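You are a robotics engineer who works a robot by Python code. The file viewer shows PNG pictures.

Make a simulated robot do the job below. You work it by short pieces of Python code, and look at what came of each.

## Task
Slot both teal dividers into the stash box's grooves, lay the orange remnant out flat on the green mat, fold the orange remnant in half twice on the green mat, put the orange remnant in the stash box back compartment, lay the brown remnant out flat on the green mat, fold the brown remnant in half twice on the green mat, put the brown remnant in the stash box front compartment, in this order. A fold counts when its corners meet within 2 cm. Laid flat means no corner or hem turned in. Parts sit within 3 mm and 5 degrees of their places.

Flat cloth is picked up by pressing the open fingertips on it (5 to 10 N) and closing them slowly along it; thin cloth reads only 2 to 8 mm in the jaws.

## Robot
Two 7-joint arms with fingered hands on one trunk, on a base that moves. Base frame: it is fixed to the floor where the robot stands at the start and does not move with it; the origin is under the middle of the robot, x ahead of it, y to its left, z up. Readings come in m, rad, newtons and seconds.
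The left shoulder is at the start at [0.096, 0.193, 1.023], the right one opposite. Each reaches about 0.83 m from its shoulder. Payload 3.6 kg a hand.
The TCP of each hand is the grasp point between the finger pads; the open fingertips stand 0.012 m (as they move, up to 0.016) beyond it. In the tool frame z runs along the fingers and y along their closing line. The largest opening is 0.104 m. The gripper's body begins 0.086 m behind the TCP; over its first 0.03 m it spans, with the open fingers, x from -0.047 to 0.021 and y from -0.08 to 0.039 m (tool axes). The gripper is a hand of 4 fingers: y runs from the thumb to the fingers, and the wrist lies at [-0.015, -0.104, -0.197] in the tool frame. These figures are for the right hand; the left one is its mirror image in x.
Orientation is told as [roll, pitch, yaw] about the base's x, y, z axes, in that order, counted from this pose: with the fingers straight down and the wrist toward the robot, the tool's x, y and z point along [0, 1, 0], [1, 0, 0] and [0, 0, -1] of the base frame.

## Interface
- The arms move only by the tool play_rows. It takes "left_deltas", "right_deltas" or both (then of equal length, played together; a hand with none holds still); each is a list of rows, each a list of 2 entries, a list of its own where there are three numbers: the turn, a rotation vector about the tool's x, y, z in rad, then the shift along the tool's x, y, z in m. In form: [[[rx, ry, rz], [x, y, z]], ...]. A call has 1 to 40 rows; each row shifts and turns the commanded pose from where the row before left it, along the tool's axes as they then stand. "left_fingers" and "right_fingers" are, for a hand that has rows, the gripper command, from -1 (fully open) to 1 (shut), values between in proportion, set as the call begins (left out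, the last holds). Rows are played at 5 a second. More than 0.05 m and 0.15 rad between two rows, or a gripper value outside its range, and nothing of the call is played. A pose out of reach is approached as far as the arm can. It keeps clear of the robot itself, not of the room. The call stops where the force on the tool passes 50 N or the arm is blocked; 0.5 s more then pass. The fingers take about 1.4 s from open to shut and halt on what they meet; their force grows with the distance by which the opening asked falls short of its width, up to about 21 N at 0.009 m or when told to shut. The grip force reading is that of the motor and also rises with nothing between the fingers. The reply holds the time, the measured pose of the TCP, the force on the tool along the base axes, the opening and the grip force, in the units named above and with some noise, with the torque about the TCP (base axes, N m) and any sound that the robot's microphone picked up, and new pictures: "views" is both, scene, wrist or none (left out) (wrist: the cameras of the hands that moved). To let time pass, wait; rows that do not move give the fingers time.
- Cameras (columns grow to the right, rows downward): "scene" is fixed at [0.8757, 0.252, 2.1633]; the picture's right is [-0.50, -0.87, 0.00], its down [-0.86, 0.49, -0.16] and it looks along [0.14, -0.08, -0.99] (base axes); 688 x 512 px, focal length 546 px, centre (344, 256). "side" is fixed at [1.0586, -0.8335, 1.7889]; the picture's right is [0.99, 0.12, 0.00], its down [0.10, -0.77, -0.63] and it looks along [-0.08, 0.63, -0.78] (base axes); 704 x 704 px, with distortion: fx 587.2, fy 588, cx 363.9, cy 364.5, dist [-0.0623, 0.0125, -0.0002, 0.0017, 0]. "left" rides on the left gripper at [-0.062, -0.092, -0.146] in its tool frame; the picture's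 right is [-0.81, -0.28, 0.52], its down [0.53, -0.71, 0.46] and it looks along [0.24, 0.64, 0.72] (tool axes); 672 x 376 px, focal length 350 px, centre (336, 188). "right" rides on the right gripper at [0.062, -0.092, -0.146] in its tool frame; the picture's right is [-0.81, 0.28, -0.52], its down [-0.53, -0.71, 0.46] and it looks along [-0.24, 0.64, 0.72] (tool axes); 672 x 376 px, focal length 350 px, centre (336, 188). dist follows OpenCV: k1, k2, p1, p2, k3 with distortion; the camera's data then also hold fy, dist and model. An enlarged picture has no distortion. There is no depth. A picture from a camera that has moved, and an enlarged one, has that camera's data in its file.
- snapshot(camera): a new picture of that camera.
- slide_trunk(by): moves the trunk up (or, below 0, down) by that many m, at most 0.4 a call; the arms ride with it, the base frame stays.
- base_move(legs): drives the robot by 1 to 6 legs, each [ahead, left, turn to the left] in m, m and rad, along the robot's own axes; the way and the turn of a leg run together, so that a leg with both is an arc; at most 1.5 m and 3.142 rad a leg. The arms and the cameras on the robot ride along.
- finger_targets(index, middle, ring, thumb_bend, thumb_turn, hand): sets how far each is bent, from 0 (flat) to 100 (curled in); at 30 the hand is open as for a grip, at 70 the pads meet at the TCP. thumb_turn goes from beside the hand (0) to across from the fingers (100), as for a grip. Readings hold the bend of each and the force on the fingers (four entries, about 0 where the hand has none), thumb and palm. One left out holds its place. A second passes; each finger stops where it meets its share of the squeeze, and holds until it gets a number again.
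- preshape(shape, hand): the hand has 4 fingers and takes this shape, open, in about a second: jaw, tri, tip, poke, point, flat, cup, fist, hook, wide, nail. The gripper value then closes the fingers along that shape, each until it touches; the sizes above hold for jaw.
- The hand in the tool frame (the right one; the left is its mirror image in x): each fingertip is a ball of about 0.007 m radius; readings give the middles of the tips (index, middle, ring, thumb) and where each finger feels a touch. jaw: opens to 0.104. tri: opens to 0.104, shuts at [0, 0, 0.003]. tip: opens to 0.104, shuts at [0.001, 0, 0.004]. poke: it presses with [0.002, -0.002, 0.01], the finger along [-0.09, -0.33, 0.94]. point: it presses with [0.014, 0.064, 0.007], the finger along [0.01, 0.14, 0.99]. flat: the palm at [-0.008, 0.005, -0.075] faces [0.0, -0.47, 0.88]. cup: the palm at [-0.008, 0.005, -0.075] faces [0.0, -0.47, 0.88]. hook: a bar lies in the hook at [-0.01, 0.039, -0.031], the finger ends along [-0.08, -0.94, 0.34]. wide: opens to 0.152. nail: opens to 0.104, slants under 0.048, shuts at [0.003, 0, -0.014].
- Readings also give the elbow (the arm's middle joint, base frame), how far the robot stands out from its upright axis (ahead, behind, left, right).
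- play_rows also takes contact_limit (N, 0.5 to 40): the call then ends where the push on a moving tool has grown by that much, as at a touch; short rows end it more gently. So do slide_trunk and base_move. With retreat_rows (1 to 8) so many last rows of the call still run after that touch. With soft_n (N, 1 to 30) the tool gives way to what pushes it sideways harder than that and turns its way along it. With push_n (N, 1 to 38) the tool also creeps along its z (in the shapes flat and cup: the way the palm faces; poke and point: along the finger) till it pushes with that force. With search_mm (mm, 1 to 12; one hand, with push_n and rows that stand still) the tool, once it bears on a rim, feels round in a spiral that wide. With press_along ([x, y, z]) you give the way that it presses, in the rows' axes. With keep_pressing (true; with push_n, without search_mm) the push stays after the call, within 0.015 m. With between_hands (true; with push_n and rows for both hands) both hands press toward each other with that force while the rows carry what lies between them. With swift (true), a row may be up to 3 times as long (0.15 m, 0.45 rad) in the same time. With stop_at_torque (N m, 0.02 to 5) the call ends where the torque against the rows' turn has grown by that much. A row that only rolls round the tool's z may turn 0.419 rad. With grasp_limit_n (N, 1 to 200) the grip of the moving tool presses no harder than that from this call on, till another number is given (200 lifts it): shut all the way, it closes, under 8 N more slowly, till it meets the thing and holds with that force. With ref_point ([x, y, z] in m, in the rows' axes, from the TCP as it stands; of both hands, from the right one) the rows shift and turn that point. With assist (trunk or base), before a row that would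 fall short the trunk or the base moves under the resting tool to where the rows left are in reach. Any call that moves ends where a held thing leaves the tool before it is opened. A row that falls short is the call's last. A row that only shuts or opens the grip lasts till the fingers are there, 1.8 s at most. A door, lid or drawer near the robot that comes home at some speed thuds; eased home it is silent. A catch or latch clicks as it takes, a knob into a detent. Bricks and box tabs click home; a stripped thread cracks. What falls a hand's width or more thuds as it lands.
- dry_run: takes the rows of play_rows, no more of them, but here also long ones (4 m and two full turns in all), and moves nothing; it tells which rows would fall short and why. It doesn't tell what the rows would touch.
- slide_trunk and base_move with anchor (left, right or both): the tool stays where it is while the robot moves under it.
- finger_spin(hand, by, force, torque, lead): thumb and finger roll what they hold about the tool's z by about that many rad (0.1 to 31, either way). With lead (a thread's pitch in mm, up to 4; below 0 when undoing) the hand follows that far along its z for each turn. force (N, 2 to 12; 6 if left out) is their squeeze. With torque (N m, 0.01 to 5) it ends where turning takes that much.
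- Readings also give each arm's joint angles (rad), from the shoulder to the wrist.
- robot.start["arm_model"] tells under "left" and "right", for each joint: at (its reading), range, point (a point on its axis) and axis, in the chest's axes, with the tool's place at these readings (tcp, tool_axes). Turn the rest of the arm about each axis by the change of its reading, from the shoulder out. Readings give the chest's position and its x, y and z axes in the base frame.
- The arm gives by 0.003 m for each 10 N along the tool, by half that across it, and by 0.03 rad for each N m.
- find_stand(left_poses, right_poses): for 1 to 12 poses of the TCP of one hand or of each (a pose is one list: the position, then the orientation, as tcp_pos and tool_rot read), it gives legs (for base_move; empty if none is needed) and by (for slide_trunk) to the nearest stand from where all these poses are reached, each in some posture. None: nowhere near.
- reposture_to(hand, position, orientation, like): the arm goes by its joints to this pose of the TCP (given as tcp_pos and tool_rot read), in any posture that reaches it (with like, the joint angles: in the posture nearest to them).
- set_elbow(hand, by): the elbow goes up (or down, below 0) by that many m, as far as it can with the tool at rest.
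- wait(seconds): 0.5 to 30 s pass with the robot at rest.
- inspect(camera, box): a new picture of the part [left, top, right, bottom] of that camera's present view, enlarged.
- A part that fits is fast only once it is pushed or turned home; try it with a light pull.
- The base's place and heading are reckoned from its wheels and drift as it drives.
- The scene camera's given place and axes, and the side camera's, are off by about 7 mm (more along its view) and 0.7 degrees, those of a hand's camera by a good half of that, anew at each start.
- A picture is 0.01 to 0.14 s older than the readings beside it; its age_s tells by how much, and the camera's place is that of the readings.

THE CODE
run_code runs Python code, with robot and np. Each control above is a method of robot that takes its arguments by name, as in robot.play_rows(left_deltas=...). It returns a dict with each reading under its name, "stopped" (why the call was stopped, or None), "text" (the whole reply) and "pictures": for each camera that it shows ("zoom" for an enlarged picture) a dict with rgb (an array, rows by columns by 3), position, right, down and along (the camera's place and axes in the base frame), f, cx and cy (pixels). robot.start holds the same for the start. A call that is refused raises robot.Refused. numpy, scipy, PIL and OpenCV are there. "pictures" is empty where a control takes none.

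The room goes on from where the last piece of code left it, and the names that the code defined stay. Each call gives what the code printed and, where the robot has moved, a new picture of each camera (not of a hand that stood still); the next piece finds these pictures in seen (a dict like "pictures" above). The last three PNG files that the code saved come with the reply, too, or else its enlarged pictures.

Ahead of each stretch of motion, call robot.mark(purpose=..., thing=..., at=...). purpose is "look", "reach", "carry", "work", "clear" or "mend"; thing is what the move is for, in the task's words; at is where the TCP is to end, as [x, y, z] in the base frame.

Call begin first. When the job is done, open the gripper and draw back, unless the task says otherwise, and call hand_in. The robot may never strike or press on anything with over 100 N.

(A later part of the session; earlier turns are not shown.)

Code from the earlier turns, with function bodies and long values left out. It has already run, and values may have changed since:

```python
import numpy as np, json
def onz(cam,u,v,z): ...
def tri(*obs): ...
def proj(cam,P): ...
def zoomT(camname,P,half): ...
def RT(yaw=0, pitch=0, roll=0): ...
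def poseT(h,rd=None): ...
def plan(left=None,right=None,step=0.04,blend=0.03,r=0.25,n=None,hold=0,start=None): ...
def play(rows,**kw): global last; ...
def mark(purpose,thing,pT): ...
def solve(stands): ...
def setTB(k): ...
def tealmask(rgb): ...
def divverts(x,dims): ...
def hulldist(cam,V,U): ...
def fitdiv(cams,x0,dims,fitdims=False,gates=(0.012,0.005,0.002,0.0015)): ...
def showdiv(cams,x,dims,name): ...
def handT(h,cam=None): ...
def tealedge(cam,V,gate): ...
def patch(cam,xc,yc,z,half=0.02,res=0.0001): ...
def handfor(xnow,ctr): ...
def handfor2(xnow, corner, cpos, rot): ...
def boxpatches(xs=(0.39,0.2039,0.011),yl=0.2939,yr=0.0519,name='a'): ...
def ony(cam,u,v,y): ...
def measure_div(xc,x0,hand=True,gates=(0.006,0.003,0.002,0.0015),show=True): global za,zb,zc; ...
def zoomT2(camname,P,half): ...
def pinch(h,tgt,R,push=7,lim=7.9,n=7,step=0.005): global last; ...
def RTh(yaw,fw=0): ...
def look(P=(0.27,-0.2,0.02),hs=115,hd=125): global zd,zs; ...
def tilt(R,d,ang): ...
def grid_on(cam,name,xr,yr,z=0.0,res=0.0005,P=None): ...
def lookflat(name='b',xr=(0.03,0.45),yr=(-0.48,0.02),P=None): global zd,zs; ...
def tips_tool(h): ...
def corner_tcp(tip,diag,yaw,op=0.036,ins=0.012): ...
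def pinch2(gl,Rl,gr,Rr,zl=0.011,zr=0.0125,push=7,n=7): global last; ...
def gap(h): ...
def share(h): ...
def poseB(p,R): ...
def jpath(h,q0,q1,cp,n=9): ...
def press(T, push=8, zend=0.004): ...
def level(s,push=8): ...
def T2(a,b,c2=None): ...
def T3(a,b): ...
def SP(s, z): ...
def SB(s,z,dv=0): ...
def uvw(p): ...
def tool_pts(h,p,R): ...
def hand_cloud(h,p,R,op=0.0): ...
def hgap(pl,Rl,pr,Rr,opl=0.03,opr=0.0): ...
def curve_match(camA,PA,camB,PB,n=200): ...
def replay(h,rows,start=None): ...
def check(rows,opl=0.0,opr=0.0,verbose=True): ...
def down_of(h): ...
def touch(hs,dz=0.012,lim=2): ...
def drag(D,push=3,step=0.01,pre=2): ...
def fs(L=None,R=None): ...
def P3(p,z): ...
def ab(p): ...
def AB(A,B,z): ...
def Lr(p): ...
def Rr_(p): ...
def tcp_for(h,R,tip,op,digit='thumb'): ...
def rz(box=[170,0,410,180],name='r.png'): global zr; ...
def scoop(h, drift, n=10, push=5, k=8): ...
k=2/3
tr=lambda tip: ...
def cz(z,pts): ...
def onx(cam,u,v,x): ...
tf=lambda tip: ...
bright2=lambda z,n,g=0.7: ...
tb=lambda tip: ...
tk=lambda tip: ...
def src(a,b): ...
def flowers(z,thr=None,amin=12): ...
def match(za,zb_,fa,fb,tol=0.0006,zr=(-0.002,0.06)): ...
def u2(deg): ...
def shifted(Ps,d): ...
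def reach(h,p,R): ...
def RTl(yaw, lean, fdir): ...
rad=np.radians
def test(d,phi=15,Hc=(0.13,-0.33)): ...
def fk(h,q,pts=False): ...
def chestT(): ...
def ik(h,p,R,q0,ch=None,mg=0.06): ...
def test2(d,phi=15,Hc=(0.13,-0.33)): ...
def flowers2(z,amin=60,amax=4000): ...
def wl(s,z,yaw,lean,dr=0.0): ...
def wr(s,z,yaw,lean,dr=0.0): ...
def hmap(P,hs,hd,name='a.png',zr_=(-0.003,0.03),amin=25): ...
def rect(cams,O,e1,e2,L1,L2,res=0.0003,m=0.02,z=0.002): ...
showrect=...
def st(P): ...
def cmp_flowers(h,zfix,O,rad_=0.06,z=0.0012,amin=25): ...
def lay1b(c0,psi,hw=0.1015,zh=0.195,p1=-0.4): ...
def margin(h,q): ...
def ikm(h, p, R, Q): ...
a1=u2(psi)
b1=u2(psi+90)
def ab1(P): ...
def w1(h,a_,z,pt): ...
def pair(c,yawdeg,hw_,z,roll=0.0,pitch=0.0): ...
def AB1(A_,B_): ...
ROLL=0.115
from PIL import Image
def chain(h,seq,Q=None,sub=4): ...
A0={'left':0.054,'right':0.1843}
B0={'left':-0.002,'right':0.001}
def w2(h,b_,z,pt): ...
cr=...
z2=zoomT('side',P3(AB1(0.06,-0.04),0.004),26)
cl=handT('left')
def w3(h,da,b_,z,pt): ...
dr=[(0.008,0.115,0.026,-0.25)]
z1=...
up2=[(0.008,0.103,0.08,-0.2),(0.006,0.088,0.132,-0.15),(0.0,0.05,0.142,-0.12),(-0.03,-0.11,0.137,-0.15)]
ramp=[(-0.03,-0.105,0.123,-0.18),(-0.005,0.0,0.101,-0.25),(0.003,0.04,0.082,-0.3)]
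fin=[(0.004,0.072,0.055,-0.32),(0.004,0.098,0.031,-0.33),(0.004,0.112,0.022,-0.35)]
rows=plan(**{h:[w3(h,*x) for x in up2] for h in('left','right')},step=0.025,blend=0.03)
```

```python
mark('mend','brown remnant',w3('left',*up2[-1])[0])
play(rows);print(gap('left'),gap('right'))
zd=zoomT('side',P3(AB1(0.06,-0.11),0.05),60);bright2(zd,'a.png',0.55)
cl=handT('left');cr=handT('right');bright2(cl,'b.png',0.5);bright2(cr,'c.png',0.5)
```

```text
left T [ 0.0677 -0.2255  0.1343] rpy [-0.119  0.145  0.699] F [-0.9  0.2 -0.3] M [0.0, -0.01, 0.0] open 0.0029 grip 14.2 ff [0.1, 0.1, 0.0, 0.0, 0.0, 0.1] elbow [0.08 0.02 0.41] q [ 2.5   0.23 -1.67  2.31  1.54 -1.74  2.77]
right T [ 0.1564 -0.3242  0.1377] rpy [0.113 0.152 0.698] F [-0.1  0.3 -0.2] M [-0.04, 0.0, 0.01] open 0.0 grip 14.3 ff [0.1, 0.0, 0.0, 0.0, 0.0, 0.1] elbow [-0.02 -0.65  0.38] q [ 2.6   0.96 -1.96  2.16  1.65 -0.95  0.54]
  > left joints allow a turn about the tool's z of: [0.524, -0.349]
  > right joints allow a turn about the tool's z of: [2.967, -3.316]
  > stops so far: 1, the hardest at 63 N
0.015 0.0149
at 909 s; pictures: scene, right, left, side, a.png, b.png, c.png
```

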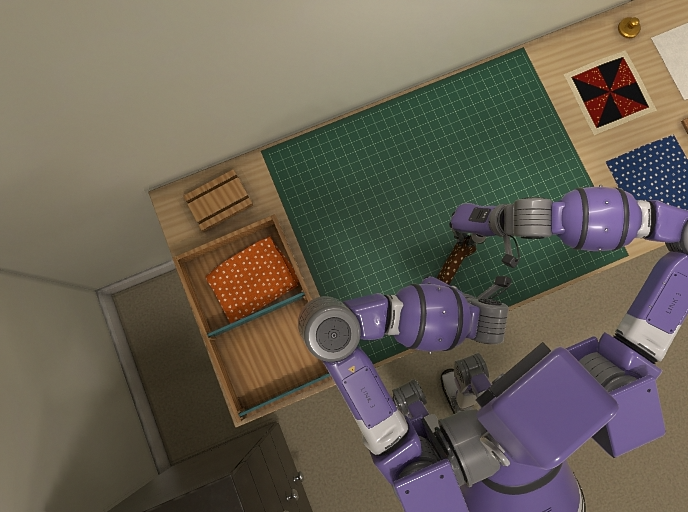

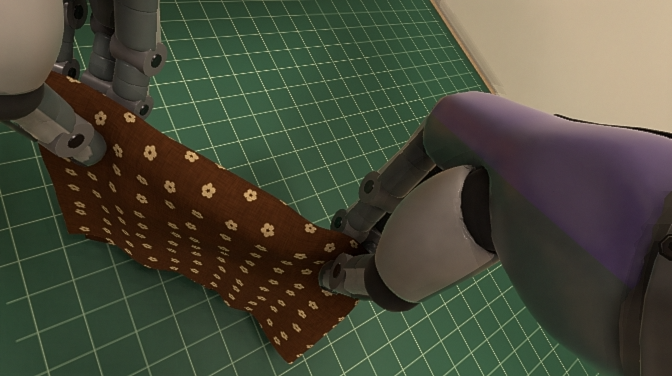

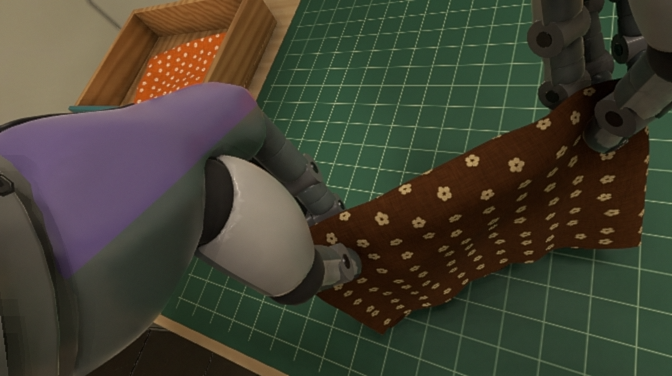

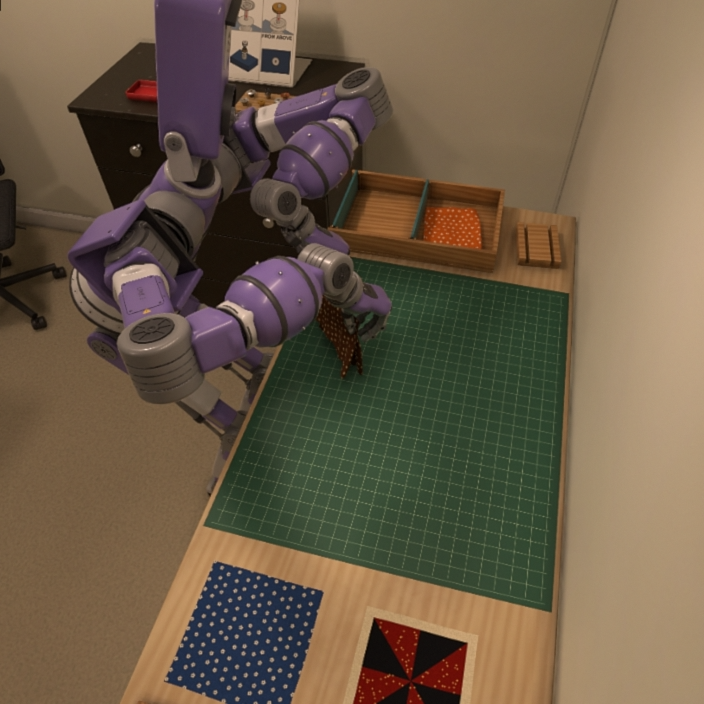

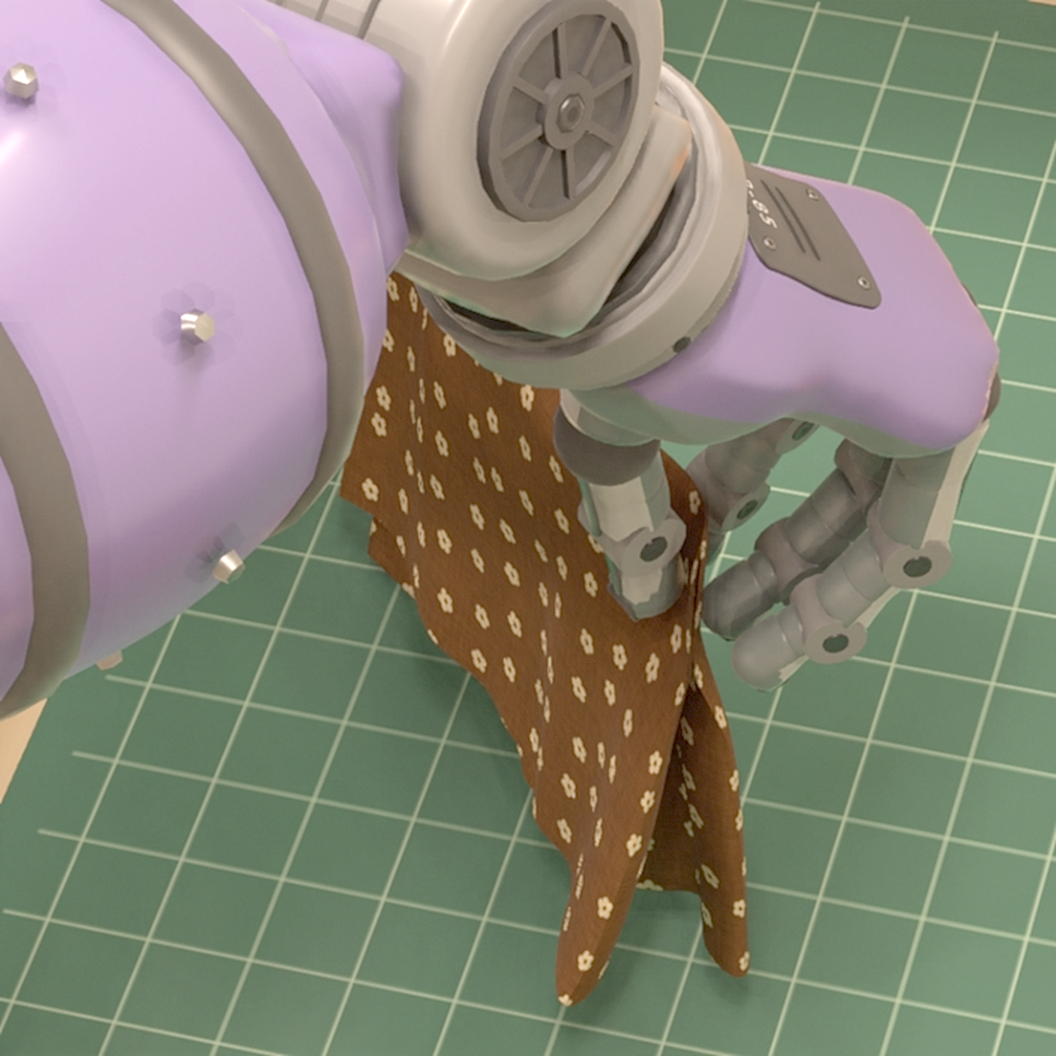

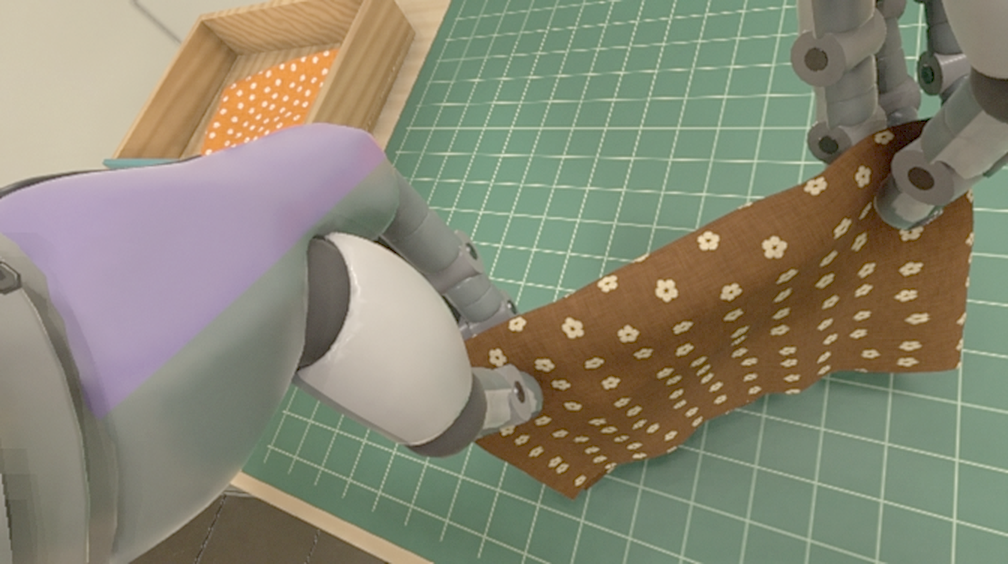

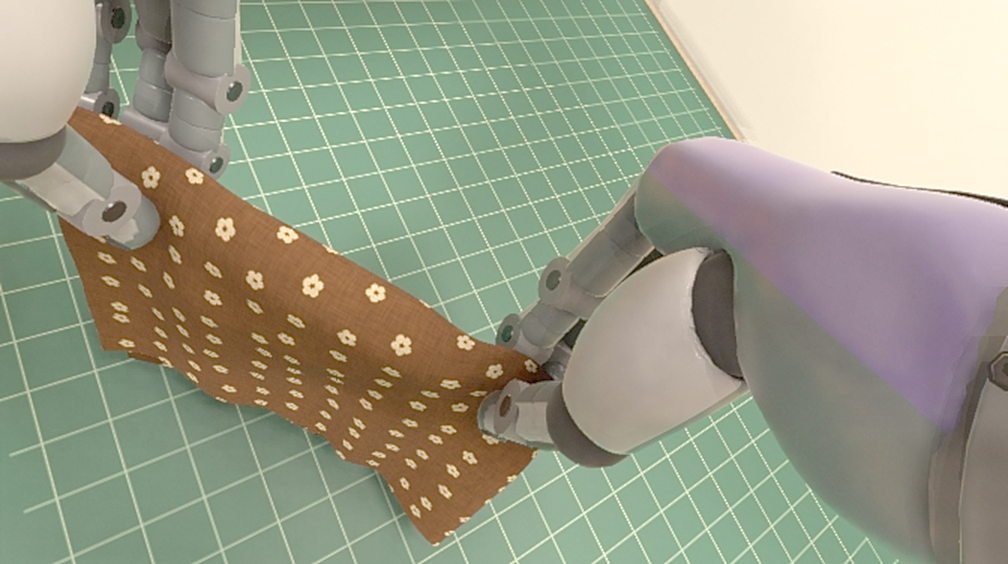

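```python
ramp=[(-0.03,-0.106,0.122,-0.18),(-0.008,-0.02,0.103,-0.25),(0.0,0.027,0.086,-0.3)]
fin=[(0.002,0.06,0.06,-0.35),(0.002,0.086,0.033,-0.39),(0.002,0.10,0.022,-0.4)]
rows=plan(**{h:[w3(h,*x) for x in ramp+fin] for h in('left','right')},step=0.014,blend=0.01,r=0.12)
if check(rows):
    mark('work','brown remnant',w3('left',*fin[-1])[0])
    play(rows);print(gap('left'),gap('right'))
    P=P3(AB1(0.12,0.05),0.004)
    zA=zoomT('scene',P,70);zB=zoomT('side',P,70)
    showrect([zA,zB],AB1(0.02,-0.04),a1,b1,0.2,0.16,z=0.005,res=0.00025)
    z1=zoomT('scene',P3(AB1(0.037,0.005),0.004),20);bright2(z1,'c.png',0.5)
```

```text
rows 21 min gap 0.001 at 2 dist [0.13  0.132] | every row is in reach
left T [ 0.2519 -0.1132  0.0229] rpy [-0.115  0.394  0.692] F [-0.2 -1.2  0.2] M [-0.01, 0.0, -0.01] open 0.0029 grip 13.8 ff [0.0, 0.0, 0.0, 0.0, 0.1, 0.1] elbow [0.06 0.14 0.31] q [ 2.19  0.63 -1.83  1.75  1.31 -1.31  1.92]
right T [ 0.3363 -0.2109  0.0225] rpy [0.112 0.395 0.703] F [-0.2 -0.3  1.3] M [-0.01, -0.02, 0.0] open 0.0 grip 14.4 ff [0.1, 0.0, 0.0, 0.0, 0.1, 0.1] elbow [ 0.11 -0.41  0.29] q [ 2.13  0.1  -1.85  0.8   1.88 -1.13  0.  ]
  > left joints allow a turn about the tool's z of: [3.142, -1.745]
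  > right joints allow a turn about the tool's z of: [0.873, -0.349]
  > stops so far: 1, the hardest at 63 N
0.015 0.0146
at 914 s; pictures: scene, right, left, side, a.png, b.png, c.png
```

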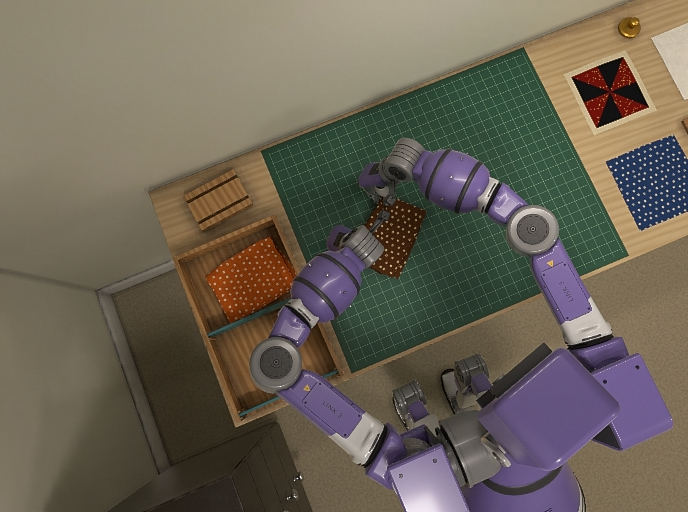

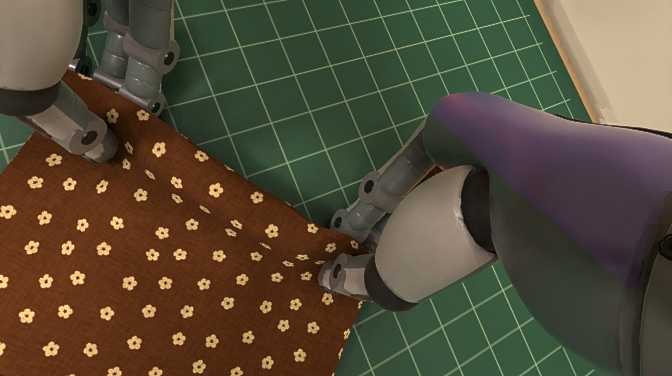

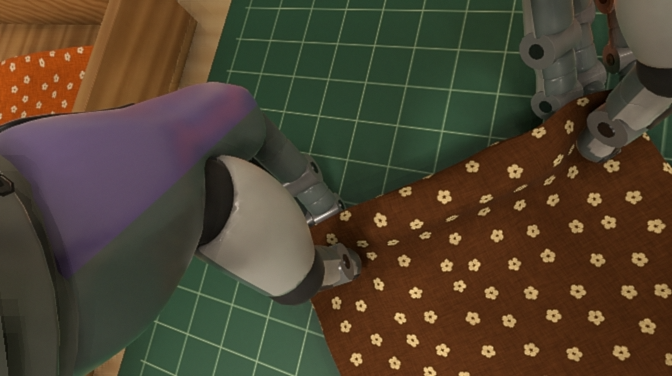

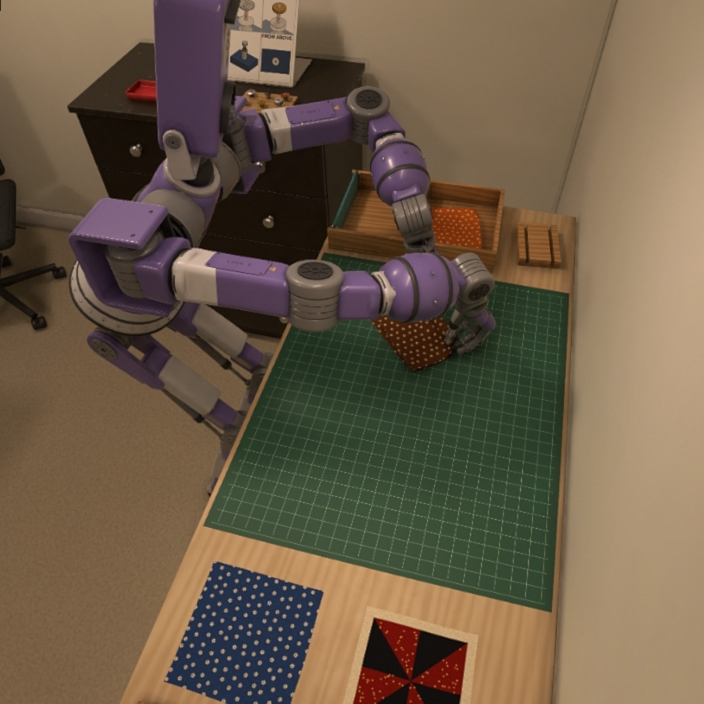

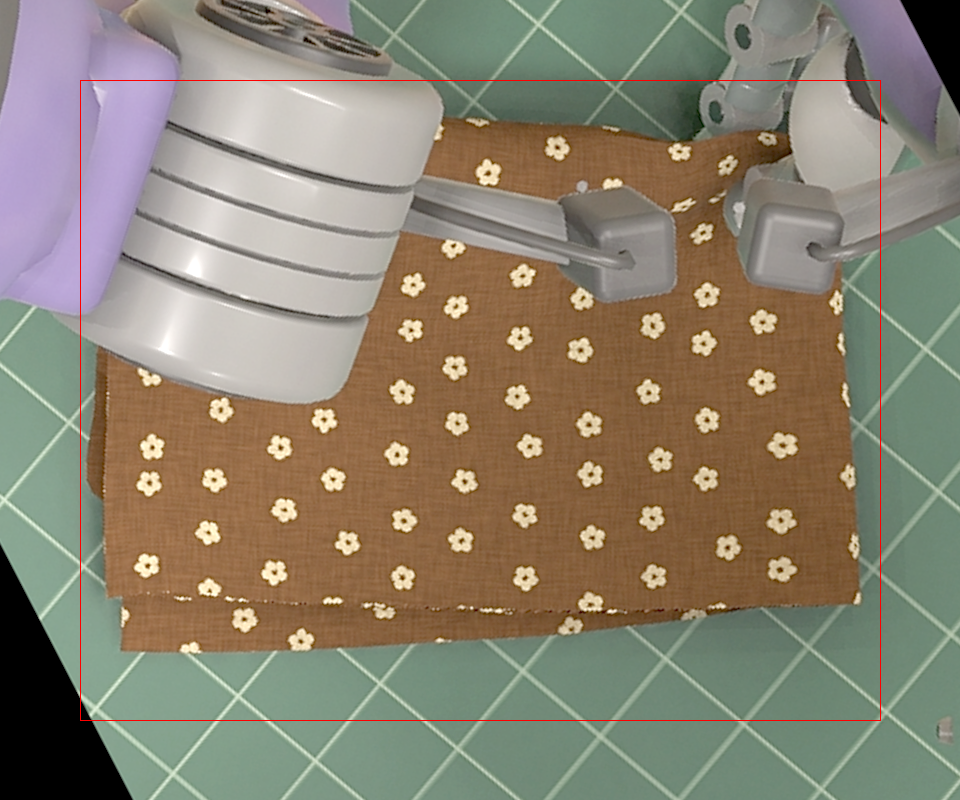

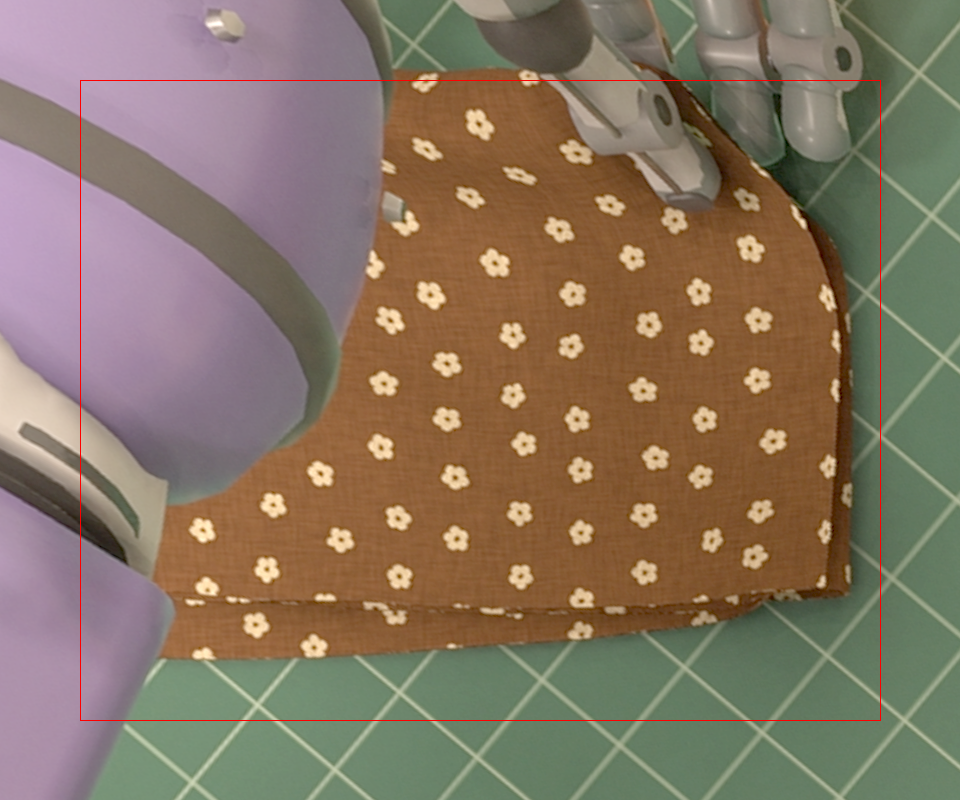

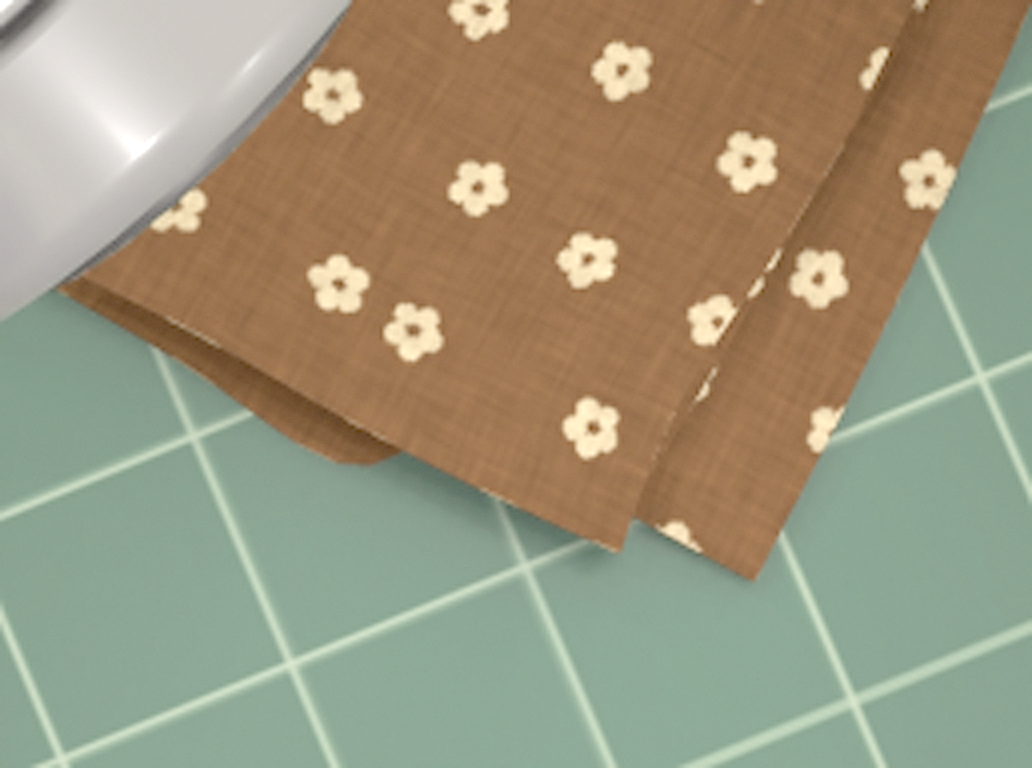

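```python
pts={'N':((cl,575,499),(cr,104,350),(zd,341,495)),'f1':((cl,580,481),(cr,127,343),(zd,371,490)),
'f2':((cl,562,467),(cr,121,318),(zd,379,423)),'f3':((cl,549,456),(cr,118,305),(zd,384,397))}
for nm,o_ in pts.items():
    r_=tri((o_[0][0],o_[0][1]*k,o_[0][2]*k),(o_[1][0],o_[1][1]*k,o_[1][2]*k),(o_[2][0],o_[2][1]/1.5,o_[2][2]/1.5));print(nm,ab1(r_[0]),r_[1])
r_=tri((cr,128*k,357*k),(zd,368/1.5,553/1.5));print('W',ab1(r_[0]),r_[1])
r_=tri((cl,958*k,368*k),(cr,433*k,546*k),(zd,567/1.5,1005/1.5));print('closed thumb',ab1(r_[0]),r_[1])
im=Image.fromarray(cr['rgb']).crop((40,130,200,290)).resize((960,960),Image.BICUBIC)
a_=np.array(im)/255.;Image.fromarray((a_**0.5*255).astype('uint8')).save('a.png')
im=Image.fromarray(cl['rgb']).crop((310,230,470,360)).resize((960,780),Image.BICUBIC)
a_=np.array(im)/255.;Image.fromarray((a_**0.5*255).astype('uint8')).save('b.png')
```

```text
N [ 0.0037 -0.14    0.0243] [0.0007, 0.0009, 0.0006]
f1 [ 0.0111 -0.1345  0.0305] [0.0006, 0.0005, 0.0005]
f2 [ 0.0102 -0.1301  0.0519] [0.0004, 0.0005, 0.0002]
f3 [ 0.0081 -0.1264  0.0579] [0.0018, 0.0009, 0.0009]
W [ 0.0051 -0.1348  0.0014] [0.0005, 0.0005]
closed thumb [ 0.1772 -0.1571  0.0289] [0.0009, 0.0007, 0.001]
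at 914 s; pictures: a.png, b.png
```

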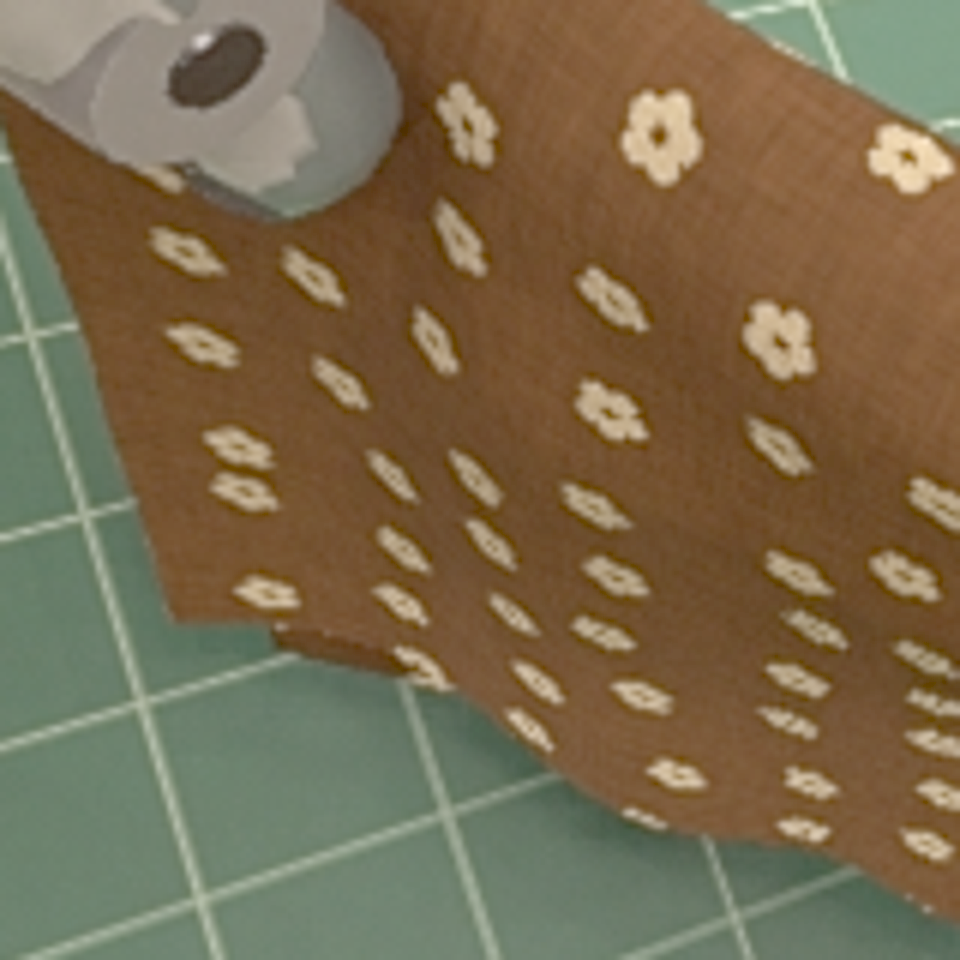

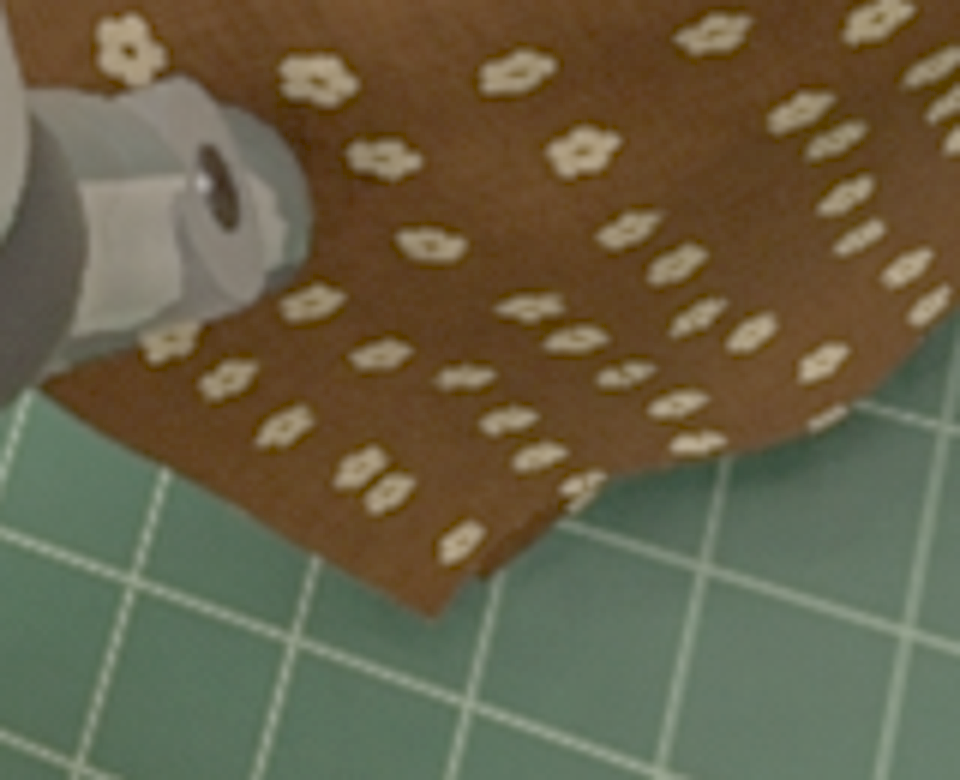

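```python
up3=[(0.0,0.102,0.075,-0.22),(-0.015,0.118,0.146,0.05)]
ramp=[(-0.018,0.112,0.124,0.2),(0.0,0.03,0.103,0.25),(0.006,-0.015,0.085,0.28)]
fin=[(0.008,-0.045,0.06,0.3),(0.008,-0.07,0.035,0.3),(0.008,-0.085,0.023,0.3)]
ok2=check(plan(**{h:[w3(h,*x) for x in up3+ramp+fin] for h in('left','right')},step=0.025,blend=0.01))
for h in('left','right'):
    print(h,[(float(o_[1]),float(o_[2]),o_[3]) for o_ in chain(h,[w3(h,*x) for x in up3+ramp+fin],sub=1)])
    p,R=w3(h,*fin[-1]);c=hand_cloud(h,p,R,0.0);print(c[:,2].min())
print(ab1(poseT('left')[0]),ab1(poseT('right')[0]))
```

```text
rows 22 min gap 0.002 at 0 dist [0.129 0.13 ] | every row is in reach
left [(0.0, 0.54, 6), (0.0, 0.36, 6), (0.0, 0.35, 6), (0.0, 0.35, 6), (0.0, 0.2, 7), (0.0, 0.1, 7), (0.0, 0.03, 7), (0.0001, 0.01, 7)]
0.014700177868908438
right [(0.0, 0.57, 4), (0.0, 0.64, 1), (0.0, 0.71, 1), (0.0, 0.64, 4), (0.0, 0.49, 4), (0.0, 0.42, 4), (0.0, 0.38, 4), (0.0, 0.36, 4)]
0.014700177868908438
[0.0552 0.0997 0.0229] [0.1843 0.1016 0.0225]
at 914 s; pictures: scene, side
```

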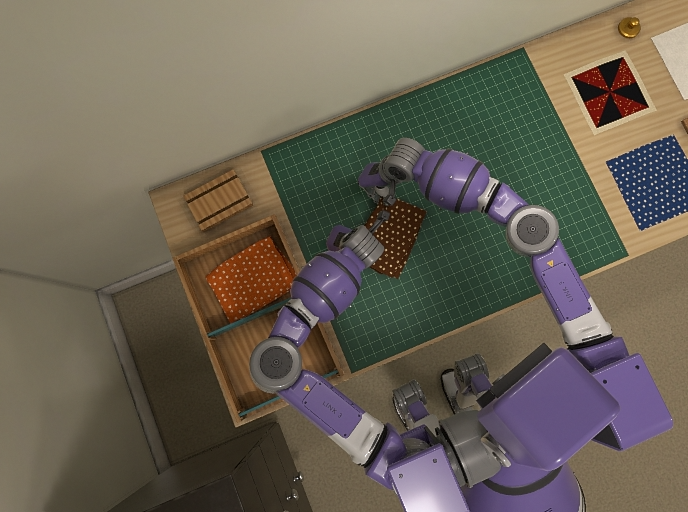

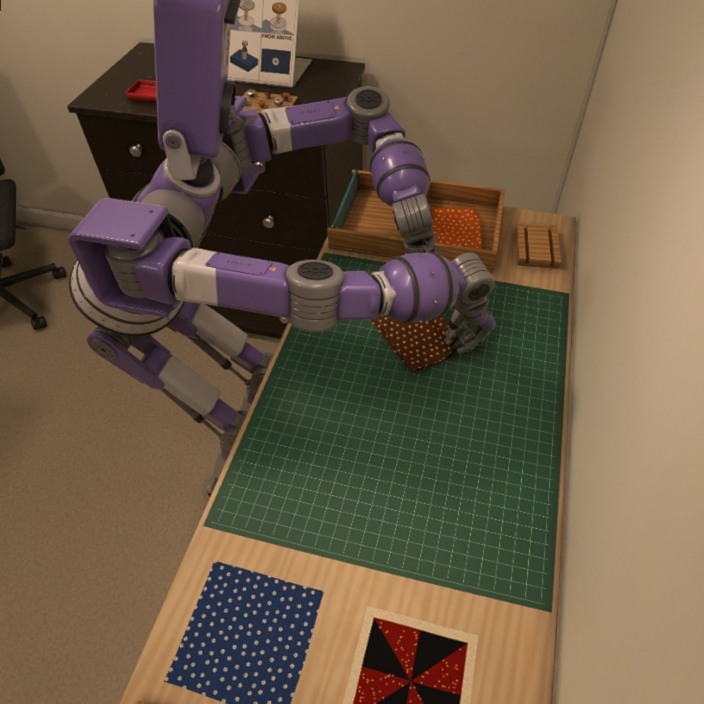

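```python
up3=[(0.0,0.108,0.07,-0.25),(-0.01,0.15,0.135,0.03),(-0.015,0.172,0.147,0.18)]
ramp=[(-0.015,0.168,0.124,0.22),(0.002,0.085,0.103,0.25),(0.008,0.04,0.085,0.28)]
fin=[(0.01,0.01,0.06,0.3),(0.01,-0.015,0.035,0.3),(0.01,-0.03,0.023,0.3)]
ok2=check(plan(**{h:[w3(h,*x) for x in up3+ramp+fin+[(0.01,-0.05,0.025,0.25)]] for h in('left','right')},step=0.025,blend=0.01))
for h in('left','right'):
    print(h,[(float(o_[1]),float(o_[2]),o_[3]) for o_ in chain(h,[w3(h,*x) for x in up3+ramp+fin],sub=1)])
rows=plan(**{h:[w3(h,*x) for x in up3] for h in('left','right')},step=0.025,blend=0.03)
if ok2 and check(rows):
    mark('mend','brown remnant',w3('left',*up3[-1])[0])
    play(rows);print(gap('left'),gap('right'))
    zd=zoomT('side',P3(AB1(0.10,0.17),0.06),60);bright2(zd,'a.png',0.55)
    zb=zoomT('scene',P3(AB1(0.08,0.18),0.05),50);bright2(zb,'b.png',0.55)
    cl=handT('left');cr=handT('right');bright2(cr,'c.png',0.5)
```

```text
rows 23 min gap 0.002 at 0 dist [0.129 0.13 ] | every row is in reach
left [(0.0, 0.57, 6), (0.0, 0.44, 6), (0.0, 0.41, 6), (0.0, 0.38, 6), (0.0, 0.35, 6), (0.0, 0.34, 7), (0.0, 0.23, 7), (0.0, 0.15, 7), (0.0, 0.11, 7)]
right [(0.0, 0.48, 4), (0.0, 0.61, 4), (0.0, 0.66, 4), (0.0, 0.72, 1), (0.0, 0.74, 1), (0.0, 0.69, 4), (0.0, 0.6, 4), (0.0, 0.54, 4), (0.0, 0.51, 4)]
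rows 10 min gap 0.002 at 0 dist [0.129 0.13 ] | every row is in reach
left T [ 0.2961 -0.055   0.1463] rpy [-0.115 -0.172  0.706] F [-0.6  0.3  0.1] M [-0.02, -0.01, 0.01] open 0.0029 grip 13.9 ff [0.0, 0.0, 0.0, 0.0, 0.1, 0.0] elbow [0.04 0.14 0.38] q [ 2.48  0.64 -1.93  1.94  1.   -1.58  2.05]
right T [ 0.3832 -0.1534  0.1463] rpy [ 0.125 -0.173  0.695] F [ 0.4 -0.2  0.2] M [-0.04, 0.01, 0.0] open 0.0 grip 14.3 ff [0.1, 0.0, 0.0, 0.0, 0.0, 0.0] elbow [ 0.1  -0.47  0.34] q [ 2.29  0.3  -1.79  1.19  1.74 -0.65  0.23]
  > left joints allow a turn about the tool's z of: [4.363, -1.396]
  > right joints allow a turn about the tool's z of: [1.396, -0.698]
  > stops so far: 1, the hardest at 63 N
0.014 0.0146
at 918 s; pictures: scene, right, left, side, a.png, b.png, c.png
```

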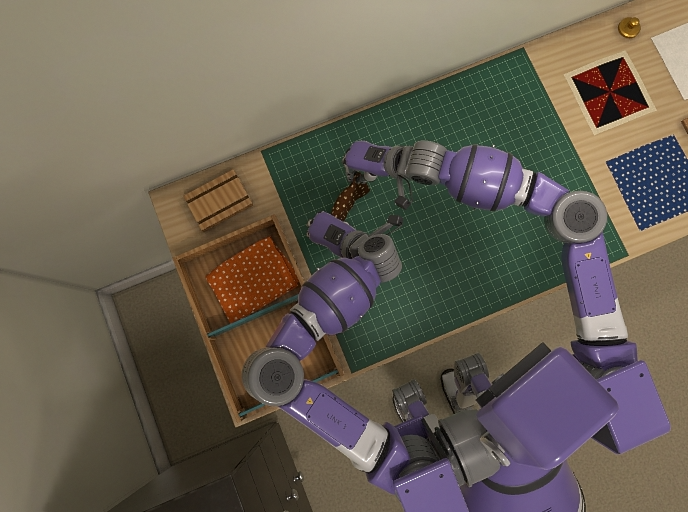

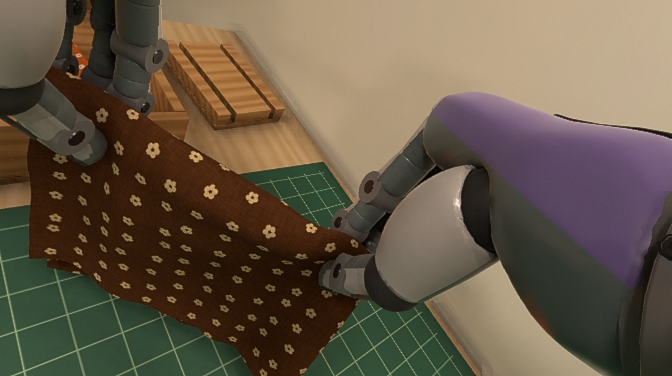

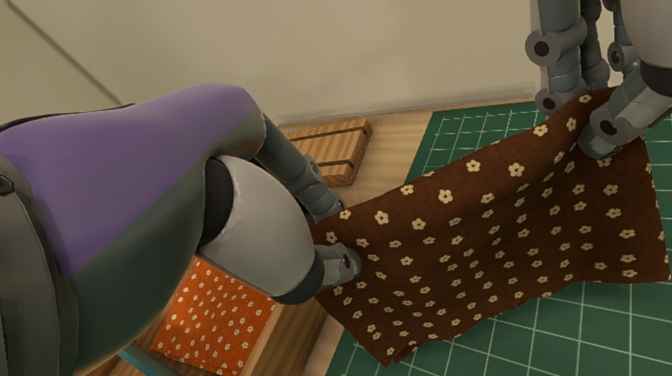

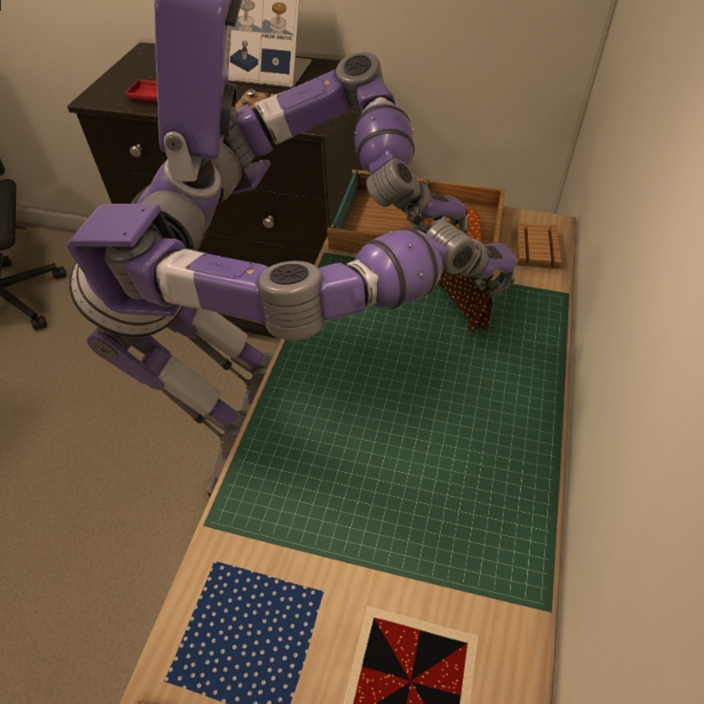

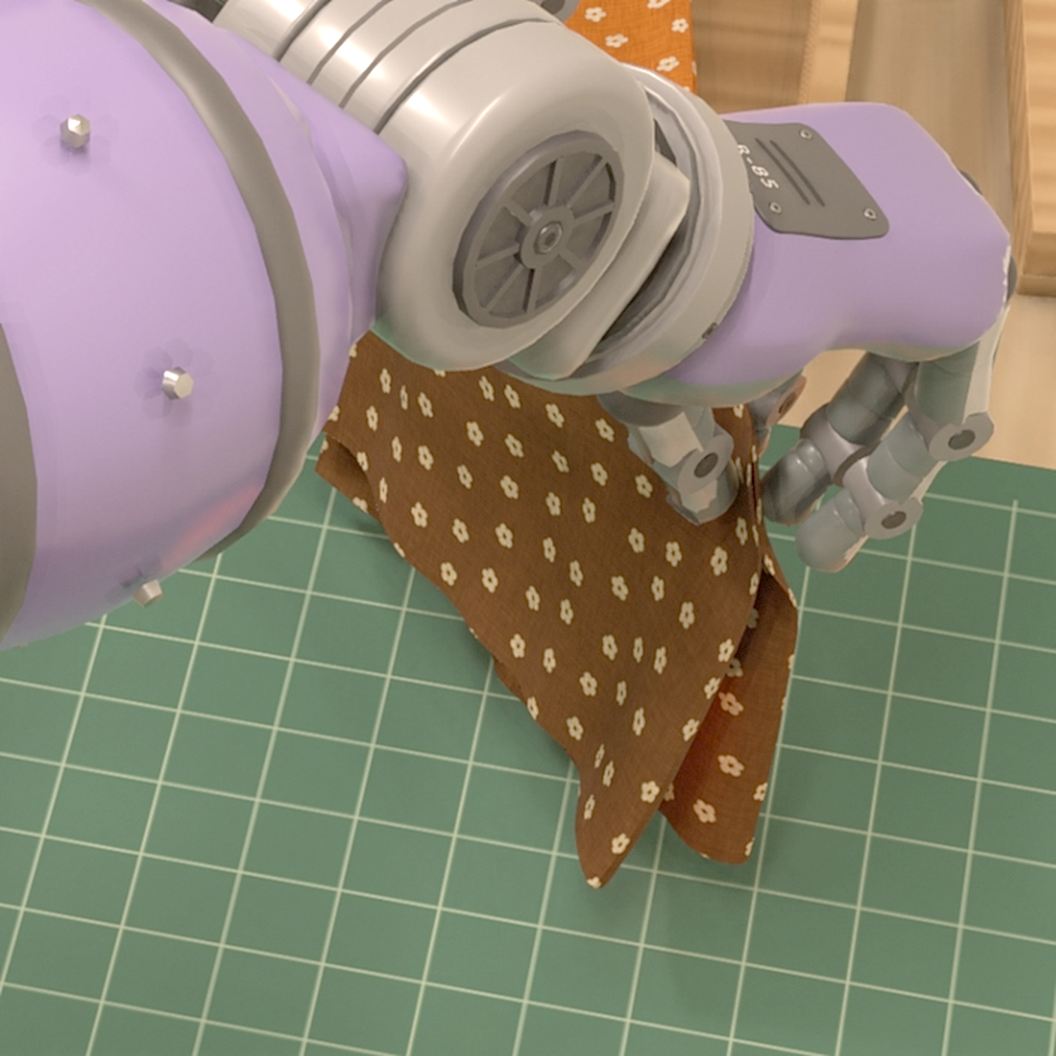

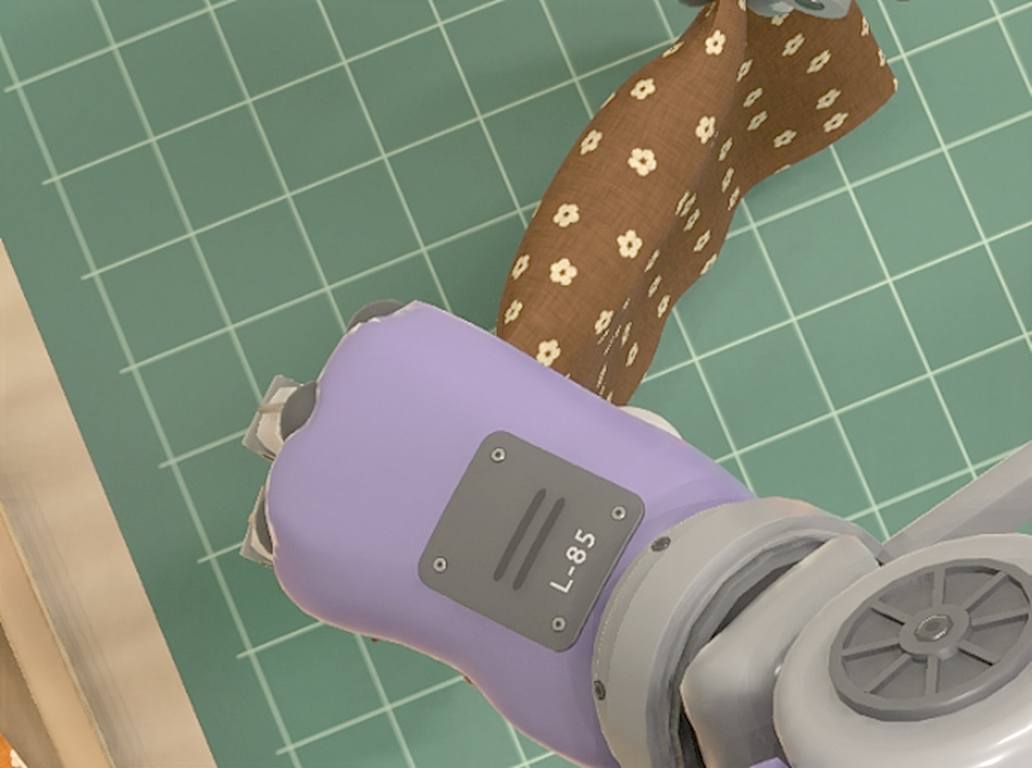

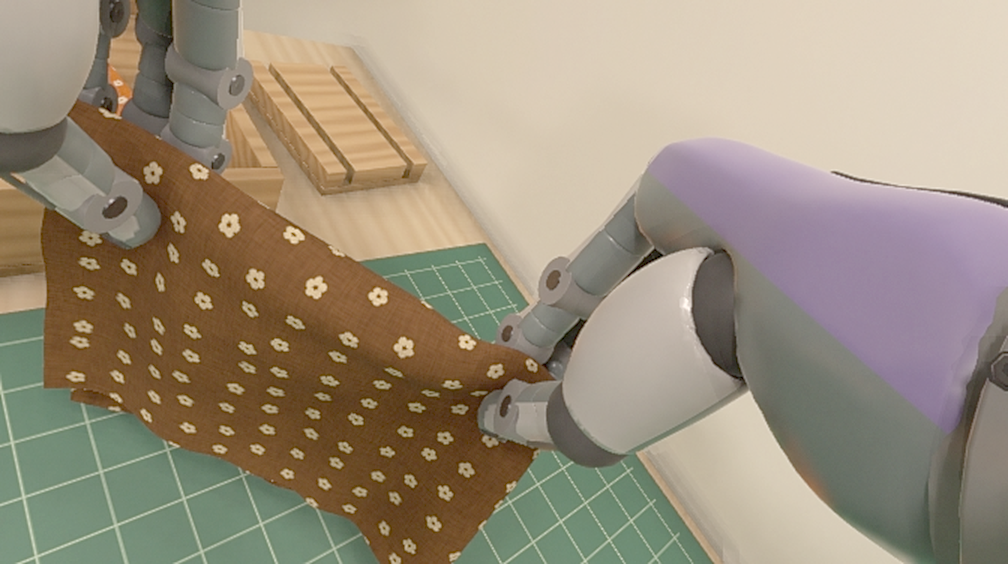

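```python
for nm,o_ in [('N',((cl,386,366),(cr,44*k,388*k),(zd,322/1.5,432/1.5))),('W',((cr,71*k,402*k),(zd,315/1.5,470/1.5))),('closed thumb',((cl,669,281),(zd,597/1.5,887/1.5),(zb,898/1.5,88/1.5)))]:
    r_=tri(*o_);print(nm,ab1(r_[0]),r_[1])
print(ab1(poseT('left')[0]),ab1(poseT('right')[0]))
for z in(0.02,0.03): print(ab1(onz(zd,745/1.5,862/1.5,z)))
```

```text
N [0.0123 0.1599 0.024 ] [0.0009, 0.0043, 0.0042]
W [0.0184 0.1595 0.0158] [0.0004, 0.0004]
closed thumb [0.1896 0.1363 0.0336] [0.0007, 0.001, 0.0011]
[0.039  0.171  0.1463] [0.1705 0.1745 0.1463]
[0.1894 0.1827 0.02  ]
[0.1963 0.1763 0.03  ]
at 918 s; pictures: none, as the robot has not moved
```

```python
ramp=[(-0.015,0.168,0.127,0.22),(0.0,0.085,0.108,0.26),(0.005,0.052,0.096,0.28)]
rows=plan(**{h:[w3(h,*x) for x in ramp] for h in('left','right')},step=0.014,blend=0.01,r=0.15)
if check(rows):
    mark('work','brown remnant',w3('left',*fin[-1])[0])
    play(rows);print(gap('left'),gap('right'))
    zd=zoomT('side',P3(AB1(0.14,0.08),0.03),60);bright2(zd,'a.png',0.55)
    zb=zoomT('scene',P3(AB1(0.10,0.11),0.02),55);bright2(zb,'b.png',0.55)
    cl=handT('left');cr=handT('right');bright2(cr,'c.png',0.5)
```

```text
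rows 12 min gap 0.003 at 8 dist [0.13  0.131] | every row is in reach
left T [ 0.216  -0.1503  0.0954] rpy [-0.115 -0.278  0.695] F [-0.4 -0.7 -0.3] M [0.01, 0.03, 0.01] open 0.0027 grip 13.6 ff [0.0, 0.0, 0.1, 0.0, 0.1, 0.0] elbow [0.09 0.05 0.37] q [ 2.43  0.3  -2.    2.12  1.   -1.82  2.52]
right T [ 0.3017 -0.2472  0.0964] rpy [ 0.107 -0.28   0.701] F [-1.3  0.4  0.2] M [0.02, 0.0, 0.0] open 0.0 grip 13.4 ff [0.1, 0.1, 0.1, 0.1, 0.1, 0.0] elbow [ 0.04 -0.6   0.33] q [ 2.32  0.74 -1.96  1.81  1.2  -0.41  0.69]
  > left joints allow a turn about the tool's z of: [1.745, -0.698]
  > right joints allow a turn about the tool's z of: [2.793, 0.0]
  > stops so far: 1, the hardest at 63 N
0.014 0.0146
at 924 s; pictures: scene, right, left, side, a.png, b.png, c.png
```

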